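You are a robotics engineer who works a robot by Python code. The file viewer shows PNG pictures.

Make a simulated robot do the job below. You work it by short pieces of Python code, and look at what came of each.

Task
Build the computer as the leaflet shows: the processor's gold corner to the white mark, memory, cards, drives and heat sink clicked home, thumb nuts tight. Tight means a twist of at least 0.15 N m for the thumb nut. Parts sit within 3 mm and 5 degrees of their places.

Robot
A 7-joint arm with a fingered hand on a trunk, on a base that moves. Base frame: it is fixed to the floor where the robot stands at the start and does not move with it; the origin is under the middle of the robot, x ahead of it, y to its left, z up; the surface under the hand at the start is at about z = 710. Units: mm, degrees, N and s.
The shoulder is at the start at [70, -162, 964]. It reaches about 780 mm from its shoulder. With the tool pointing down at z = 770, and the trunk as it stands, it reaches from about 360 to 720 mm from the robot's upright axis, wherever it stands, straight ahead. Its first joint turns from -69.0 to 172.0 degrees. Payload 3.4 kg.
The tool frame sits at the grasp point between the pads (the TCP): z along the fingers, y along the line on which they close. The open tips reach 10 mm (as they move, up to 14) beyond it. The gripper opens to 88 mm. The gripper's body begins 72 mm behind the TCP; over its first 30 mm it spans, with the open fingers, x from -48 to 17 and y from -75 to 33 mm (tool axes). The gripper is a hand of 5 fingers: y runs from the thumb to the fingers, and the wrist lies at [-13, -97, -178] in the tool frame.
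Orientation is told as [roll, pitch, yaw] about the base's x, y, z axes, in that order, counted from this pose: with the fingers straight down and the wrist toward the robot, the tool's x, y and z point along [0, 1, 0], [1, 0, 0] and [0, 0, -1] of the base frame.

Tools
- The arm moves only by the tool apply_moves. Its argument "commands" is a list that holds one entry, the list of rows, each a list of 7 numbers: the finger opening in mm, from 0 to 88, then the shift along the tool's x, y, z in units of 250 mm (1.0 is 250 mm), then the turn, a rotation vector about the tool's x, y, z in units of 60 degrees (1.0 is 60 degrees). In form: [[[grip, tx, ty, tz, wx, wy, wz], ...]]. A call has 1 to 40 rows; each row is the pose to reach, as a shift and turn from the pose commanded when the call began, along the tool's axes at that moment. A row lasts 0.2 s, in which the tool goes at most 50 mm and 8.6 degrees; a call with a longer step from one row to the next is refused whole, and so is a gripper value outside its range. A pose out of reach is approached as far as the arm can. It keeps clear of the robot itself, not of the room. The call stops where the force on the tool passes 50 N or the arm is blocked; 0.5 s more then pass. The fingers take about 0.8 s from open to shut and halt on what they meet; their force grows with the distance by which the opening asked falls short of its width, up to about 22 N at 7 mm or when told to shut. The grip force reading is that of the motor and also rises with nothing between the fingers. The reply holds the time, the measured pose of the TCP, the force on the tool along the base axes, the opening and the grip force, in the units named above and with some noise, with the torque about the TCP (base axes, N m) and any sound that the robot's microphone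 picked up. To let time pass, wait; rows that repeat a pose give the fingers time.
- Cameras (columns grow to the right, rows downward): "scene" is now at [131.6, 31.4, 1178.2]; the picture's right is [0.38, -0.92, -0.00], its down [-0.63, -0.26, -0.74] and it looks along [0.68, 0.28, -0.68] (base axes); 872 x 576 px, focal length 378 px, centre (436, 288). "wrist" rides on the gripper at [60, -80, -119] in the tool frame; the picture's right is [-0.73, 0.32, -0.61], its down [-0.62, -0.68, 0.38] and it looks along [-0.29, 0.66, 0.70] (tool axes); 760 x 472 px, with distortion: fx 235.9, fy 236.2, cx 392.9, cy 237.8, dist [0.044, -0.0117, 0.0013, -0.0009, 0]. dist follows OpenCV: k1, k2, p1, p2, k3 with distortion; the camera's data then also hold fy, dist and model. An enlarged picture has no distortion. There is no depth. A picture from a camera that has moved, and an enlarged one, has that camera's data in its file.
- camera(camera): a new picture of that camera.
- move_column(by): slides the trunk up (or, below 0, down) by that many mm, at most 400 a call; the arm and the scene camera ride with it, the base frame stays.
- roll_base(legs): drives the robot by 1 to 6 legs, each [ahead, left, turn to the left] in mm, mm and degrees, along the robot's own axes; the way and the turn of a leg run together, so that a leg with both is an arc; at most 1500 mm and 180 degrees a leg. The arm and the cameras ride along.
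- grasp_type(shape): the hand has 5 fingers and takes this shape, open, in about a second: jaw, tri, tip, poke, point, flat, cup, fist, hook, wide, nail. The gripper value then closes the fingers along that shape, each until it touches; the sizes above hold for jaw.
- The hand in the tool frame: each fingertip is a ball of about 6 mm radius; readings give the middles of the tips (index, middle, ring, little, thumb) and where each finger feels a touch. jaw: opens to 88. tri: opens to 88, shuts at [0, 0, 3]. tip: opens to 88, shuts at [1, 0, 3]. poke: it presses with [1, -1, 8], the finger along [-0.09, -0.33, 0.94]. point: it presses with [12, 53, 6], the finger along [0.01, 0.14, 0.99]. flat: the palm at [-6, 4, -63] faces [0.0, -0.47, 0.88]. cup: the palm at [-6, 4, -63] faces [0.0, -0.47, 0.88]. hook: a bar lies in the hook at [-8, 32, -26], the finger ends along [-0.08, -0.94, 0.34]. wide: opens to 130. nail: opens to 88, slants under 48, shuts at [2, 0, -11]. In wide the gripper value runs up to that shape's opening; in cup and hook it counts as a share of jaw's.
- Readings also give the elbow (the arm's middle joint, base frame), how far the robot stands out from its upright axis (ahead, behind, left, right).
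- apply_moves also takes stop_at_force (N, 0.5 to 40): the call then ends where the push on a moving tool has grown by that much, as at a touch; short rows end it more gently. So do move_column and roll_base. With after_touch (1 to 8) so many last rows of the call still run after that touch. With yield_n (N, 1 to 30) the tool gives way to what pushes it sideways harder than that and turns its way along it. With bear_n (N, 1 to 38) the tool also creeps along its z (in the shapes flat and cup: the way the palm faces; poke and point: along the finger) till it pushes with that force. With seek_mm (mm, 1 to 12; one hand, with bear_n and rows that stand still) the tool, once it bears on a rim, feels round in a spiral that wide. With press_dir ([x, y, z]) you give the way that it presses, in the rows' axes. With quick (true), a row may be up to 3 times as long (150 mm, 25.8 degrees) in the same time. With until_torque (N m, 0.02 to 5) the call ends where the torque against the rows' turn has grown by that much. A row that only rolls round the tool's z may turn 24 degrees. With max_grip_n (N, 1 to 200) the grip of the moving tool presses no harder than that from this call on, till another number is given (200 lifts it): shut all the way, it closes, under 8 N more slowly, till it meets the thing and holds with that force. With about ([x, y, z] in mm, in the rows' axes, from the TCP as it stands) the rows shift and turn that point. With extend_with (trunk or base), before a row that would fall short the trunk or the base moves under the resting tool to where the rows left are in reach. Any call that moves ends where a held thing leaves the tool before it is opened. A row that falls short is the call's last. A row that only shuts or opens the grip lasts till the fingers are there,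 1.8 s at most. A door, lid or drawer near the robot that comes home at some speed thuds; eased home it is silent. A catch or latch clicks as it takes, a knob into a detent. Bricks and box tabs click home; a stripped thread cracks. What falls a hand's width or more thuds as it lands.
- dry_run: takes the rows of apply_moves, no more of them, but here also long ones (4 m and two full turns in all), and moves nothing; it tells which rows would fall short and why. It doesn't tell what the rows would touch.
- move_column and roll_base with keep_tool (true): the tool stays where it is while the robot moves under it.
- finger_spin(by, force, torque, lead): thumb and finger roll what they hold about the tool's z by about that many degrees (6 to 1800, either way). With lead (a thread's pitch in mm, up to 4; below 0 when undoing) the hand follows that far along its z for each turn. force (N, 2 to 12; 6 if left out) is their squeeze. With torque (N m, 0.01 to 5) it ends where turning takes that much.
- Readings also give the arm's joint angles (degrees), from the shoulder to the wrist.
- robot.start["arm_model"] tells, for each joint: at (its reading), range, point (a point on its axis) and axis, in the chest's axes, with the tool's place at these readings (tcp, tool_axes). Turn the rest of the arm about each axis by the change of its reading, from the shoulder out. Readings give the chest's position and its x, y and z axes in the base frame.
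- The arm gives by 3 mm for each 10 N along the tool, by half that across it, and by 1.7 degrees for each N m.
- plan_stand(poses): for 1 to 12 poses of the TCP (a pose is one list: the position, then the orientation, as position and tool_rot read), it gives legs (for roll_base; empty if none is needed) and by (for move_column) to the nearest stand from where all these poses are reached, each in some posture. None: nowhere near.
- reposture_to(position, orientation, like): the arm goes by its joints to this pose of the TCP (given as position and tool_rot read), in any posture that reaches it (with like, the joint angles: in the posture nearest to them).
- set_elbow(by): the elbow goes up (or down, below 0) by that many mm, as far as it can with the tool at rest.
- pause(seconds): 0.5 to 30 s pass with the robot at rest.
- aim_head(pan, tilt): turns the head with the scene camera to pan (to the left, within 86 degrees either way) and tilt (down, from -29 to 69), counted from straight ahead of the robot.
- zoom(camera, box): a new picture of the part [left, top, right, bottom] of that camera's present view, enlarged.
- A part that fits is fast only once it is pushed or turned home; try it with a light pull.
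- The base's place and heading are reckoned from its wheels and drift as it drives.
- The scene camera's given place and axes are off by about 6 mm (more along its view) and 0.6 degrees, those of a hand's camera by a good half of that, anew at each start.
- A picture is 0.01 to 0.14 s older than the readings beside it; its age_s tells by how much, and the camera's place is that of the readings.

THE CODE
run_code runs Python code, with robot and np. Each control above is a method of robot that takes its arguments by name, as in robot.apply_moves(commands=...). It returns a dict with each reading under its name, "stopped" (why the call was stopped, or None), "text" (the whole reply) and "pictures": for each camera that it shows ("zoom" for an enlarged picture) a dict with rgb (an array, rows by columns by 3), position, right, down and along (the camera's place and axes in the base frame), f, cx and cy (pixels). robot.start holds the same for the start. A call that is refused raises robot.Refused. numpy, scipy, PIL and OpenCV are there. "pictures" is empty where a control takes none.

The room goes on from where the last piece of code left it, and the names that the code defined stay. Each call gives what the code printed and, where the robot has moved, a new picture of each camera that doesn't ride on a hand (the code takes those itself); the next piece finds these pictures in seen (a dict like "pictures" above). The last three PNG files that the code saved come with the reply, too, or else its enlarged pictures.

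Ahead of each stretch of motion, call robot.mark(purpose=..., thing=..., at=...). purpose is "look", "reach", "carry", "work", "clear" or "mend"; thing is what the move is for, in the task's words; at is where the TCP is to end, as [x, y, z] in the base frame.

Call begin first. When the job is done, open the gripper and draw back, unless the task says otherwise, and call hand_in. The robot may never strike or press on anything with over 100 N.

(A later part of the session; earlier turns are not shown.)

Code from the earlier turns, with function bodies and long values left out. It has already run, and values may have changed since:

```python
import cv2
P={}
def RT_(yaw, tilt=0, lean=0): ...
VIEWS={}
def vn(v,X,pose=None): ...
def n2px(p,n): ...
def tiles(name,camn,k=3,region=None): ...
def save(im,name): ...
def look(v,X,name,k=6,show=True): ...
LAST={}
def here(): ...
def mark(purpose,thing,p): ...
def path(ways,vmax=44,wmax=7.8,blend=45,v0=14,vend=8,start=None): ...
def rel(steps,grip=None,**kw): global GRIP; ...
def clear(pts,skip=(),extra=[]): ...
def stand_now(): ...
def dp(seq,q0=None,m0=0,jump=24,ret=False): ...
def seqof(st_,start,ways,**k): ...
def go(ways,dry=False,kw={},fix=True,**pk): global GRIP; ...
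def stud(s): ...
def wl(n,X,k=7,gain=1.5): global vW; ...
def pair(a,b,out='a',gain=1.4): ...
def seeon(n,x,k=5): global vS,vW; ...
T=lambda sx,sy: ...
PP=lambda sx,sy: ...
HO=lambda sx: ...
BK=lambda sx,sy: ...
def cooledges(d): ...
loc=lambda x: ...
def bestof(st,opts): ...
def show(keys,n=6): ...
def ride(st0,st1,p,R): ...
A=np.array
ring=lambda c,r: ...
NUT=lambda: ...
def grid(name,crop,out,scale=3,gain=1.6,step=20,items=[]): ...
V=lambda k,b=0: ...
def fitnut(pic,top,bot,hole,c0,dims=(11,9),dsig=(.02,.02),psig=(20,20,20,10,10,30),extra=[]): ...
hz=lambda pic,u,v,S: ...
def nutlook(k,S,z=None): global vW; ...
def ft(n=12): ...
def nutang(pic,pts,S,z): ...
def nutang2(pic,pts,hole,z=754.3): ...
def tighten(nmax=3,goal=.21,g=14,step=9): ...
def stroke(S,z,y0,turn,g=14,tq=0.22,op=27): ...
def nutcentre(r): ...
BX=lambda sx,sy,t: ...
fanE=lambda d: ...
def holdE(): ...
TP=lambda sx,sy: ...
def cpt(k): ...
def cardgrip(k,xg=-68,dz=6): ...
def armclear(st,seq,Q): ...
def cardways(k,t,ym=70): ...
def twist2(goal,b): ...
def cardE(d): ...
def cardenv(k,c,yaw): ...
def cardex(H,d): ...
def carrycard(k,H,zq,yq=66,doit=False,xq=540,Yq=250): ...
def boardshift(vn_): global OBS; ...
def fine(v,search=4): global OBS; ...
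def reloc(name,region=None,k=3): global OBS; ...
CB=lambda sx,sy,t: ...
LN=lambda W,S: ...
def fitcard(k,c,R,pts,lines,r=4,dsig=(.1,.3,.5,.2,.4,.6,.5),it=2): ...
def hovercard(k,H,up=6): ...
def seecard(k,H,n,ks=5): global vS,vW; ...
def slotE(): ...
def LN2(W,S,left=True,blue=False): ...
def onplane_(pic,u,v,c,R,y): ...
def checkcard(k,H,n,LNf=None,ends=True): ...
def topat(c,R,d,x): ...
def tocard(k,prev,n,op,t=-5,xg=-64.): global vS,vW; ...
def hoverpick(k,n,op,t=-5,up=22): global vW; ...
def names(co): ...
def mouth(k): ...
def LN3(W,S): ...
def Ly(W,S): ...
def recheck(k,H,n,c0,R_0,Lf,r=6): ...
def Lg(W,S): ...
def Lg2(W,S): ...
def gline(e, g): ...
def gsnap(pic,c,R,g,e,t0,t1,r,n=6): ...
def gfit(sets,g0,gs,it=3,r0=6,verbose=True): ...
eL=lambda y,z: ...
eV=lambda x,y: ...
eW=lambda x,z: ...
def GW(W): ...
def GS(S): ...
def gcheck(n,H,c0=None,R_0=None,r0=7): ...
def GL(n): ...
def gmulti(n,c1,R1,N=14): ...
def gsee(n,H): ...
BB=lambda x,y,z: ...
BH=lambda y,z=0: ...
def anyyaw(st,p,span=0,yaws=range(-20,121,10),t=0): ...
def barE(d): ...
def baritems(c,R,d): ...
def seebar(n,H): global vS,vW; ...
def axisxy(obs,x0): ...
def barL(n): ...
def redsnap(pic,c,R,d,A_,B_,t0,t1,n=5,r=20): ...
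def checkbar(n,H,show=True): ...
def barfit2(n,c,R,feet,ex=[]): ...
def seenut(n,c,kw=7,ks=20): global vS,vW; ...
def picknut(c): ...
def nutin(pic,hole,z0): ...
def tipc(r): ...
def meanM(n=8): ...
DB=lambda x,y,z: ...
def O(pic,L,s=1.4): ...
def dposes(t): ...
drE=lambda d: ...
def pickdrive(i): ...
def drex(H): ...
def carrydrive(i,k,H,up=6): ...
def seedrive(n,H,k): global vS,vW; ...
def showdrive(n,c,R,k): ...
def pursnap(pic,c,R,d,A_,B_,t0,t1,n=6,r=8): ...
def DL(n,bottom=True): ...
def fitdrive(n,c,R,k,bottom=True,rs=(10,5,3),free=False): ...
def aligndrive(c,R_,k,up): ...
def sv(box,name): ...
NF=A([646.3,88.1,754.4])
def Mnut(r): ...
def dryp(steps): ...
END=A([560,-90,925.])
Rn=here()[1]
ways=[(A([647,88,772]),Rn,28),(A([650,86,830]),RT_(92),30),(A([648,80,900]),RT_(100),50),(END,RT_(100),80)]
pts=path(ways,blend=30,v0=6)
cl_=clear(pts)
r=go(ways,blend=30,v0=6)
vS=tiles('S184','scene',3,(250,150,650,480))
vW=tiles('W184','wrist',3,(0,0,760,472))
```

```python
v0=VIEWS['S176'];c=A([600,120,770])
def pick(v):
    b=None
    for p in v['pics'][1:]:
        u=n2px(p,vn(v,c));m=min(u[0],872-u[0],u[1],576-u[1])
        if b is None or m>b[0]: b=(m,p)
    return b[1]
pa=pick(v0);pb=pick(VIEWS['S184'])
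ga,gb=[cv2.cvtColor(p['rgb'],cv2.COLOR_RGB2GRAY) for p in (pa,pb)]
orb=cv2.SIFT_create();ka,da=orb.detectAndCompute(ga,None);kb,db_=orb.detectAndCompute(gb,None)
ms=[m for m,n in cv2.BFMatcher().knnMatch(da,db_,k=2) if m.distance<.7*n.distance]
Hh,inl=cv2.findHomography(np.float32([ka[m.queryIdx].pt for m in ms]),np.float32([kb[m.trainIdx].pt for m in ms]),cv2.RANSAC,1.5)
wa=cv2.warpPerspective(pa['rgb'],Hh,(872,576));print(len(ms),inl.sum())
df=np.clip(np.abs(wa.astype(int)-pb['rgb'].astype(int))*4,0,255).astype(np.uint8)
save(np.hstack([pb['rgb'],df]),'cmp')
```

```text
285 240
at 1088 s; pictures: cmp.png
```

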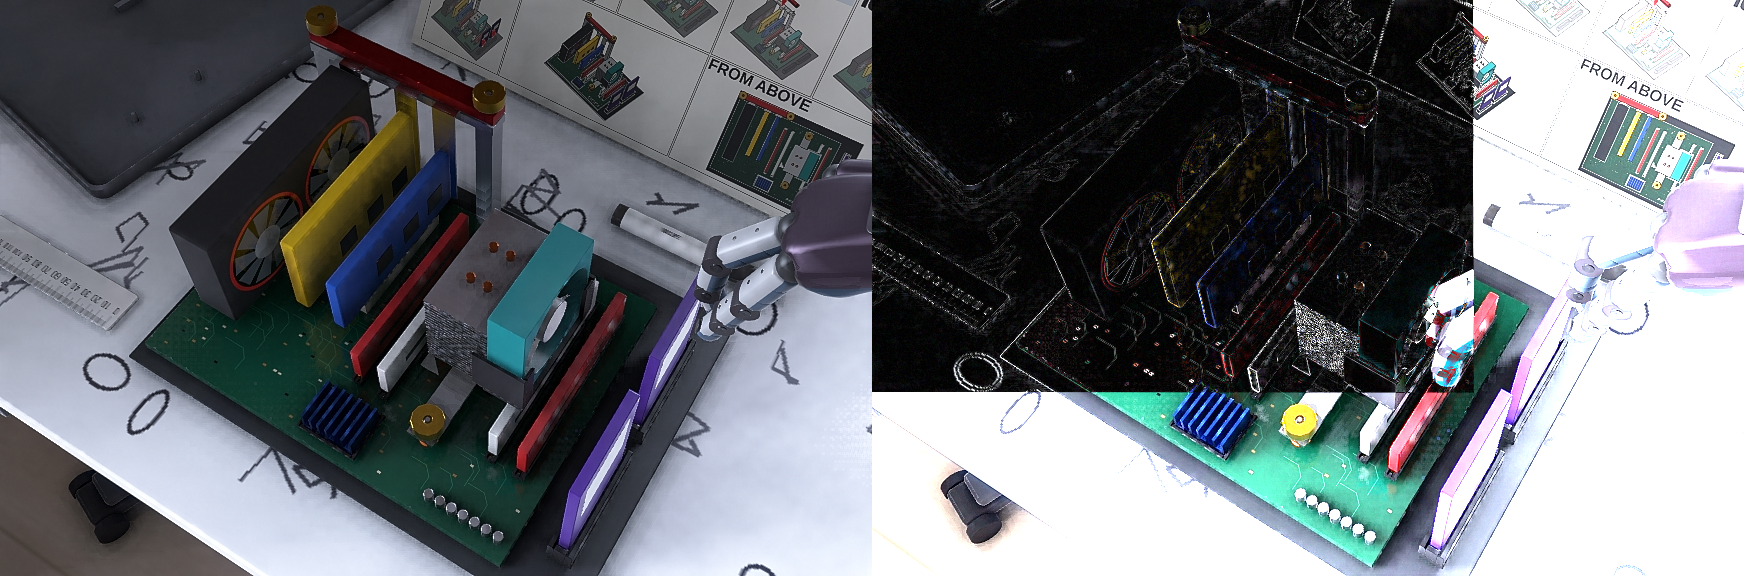

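Request:
hand_in()

```text
Handed in.
```

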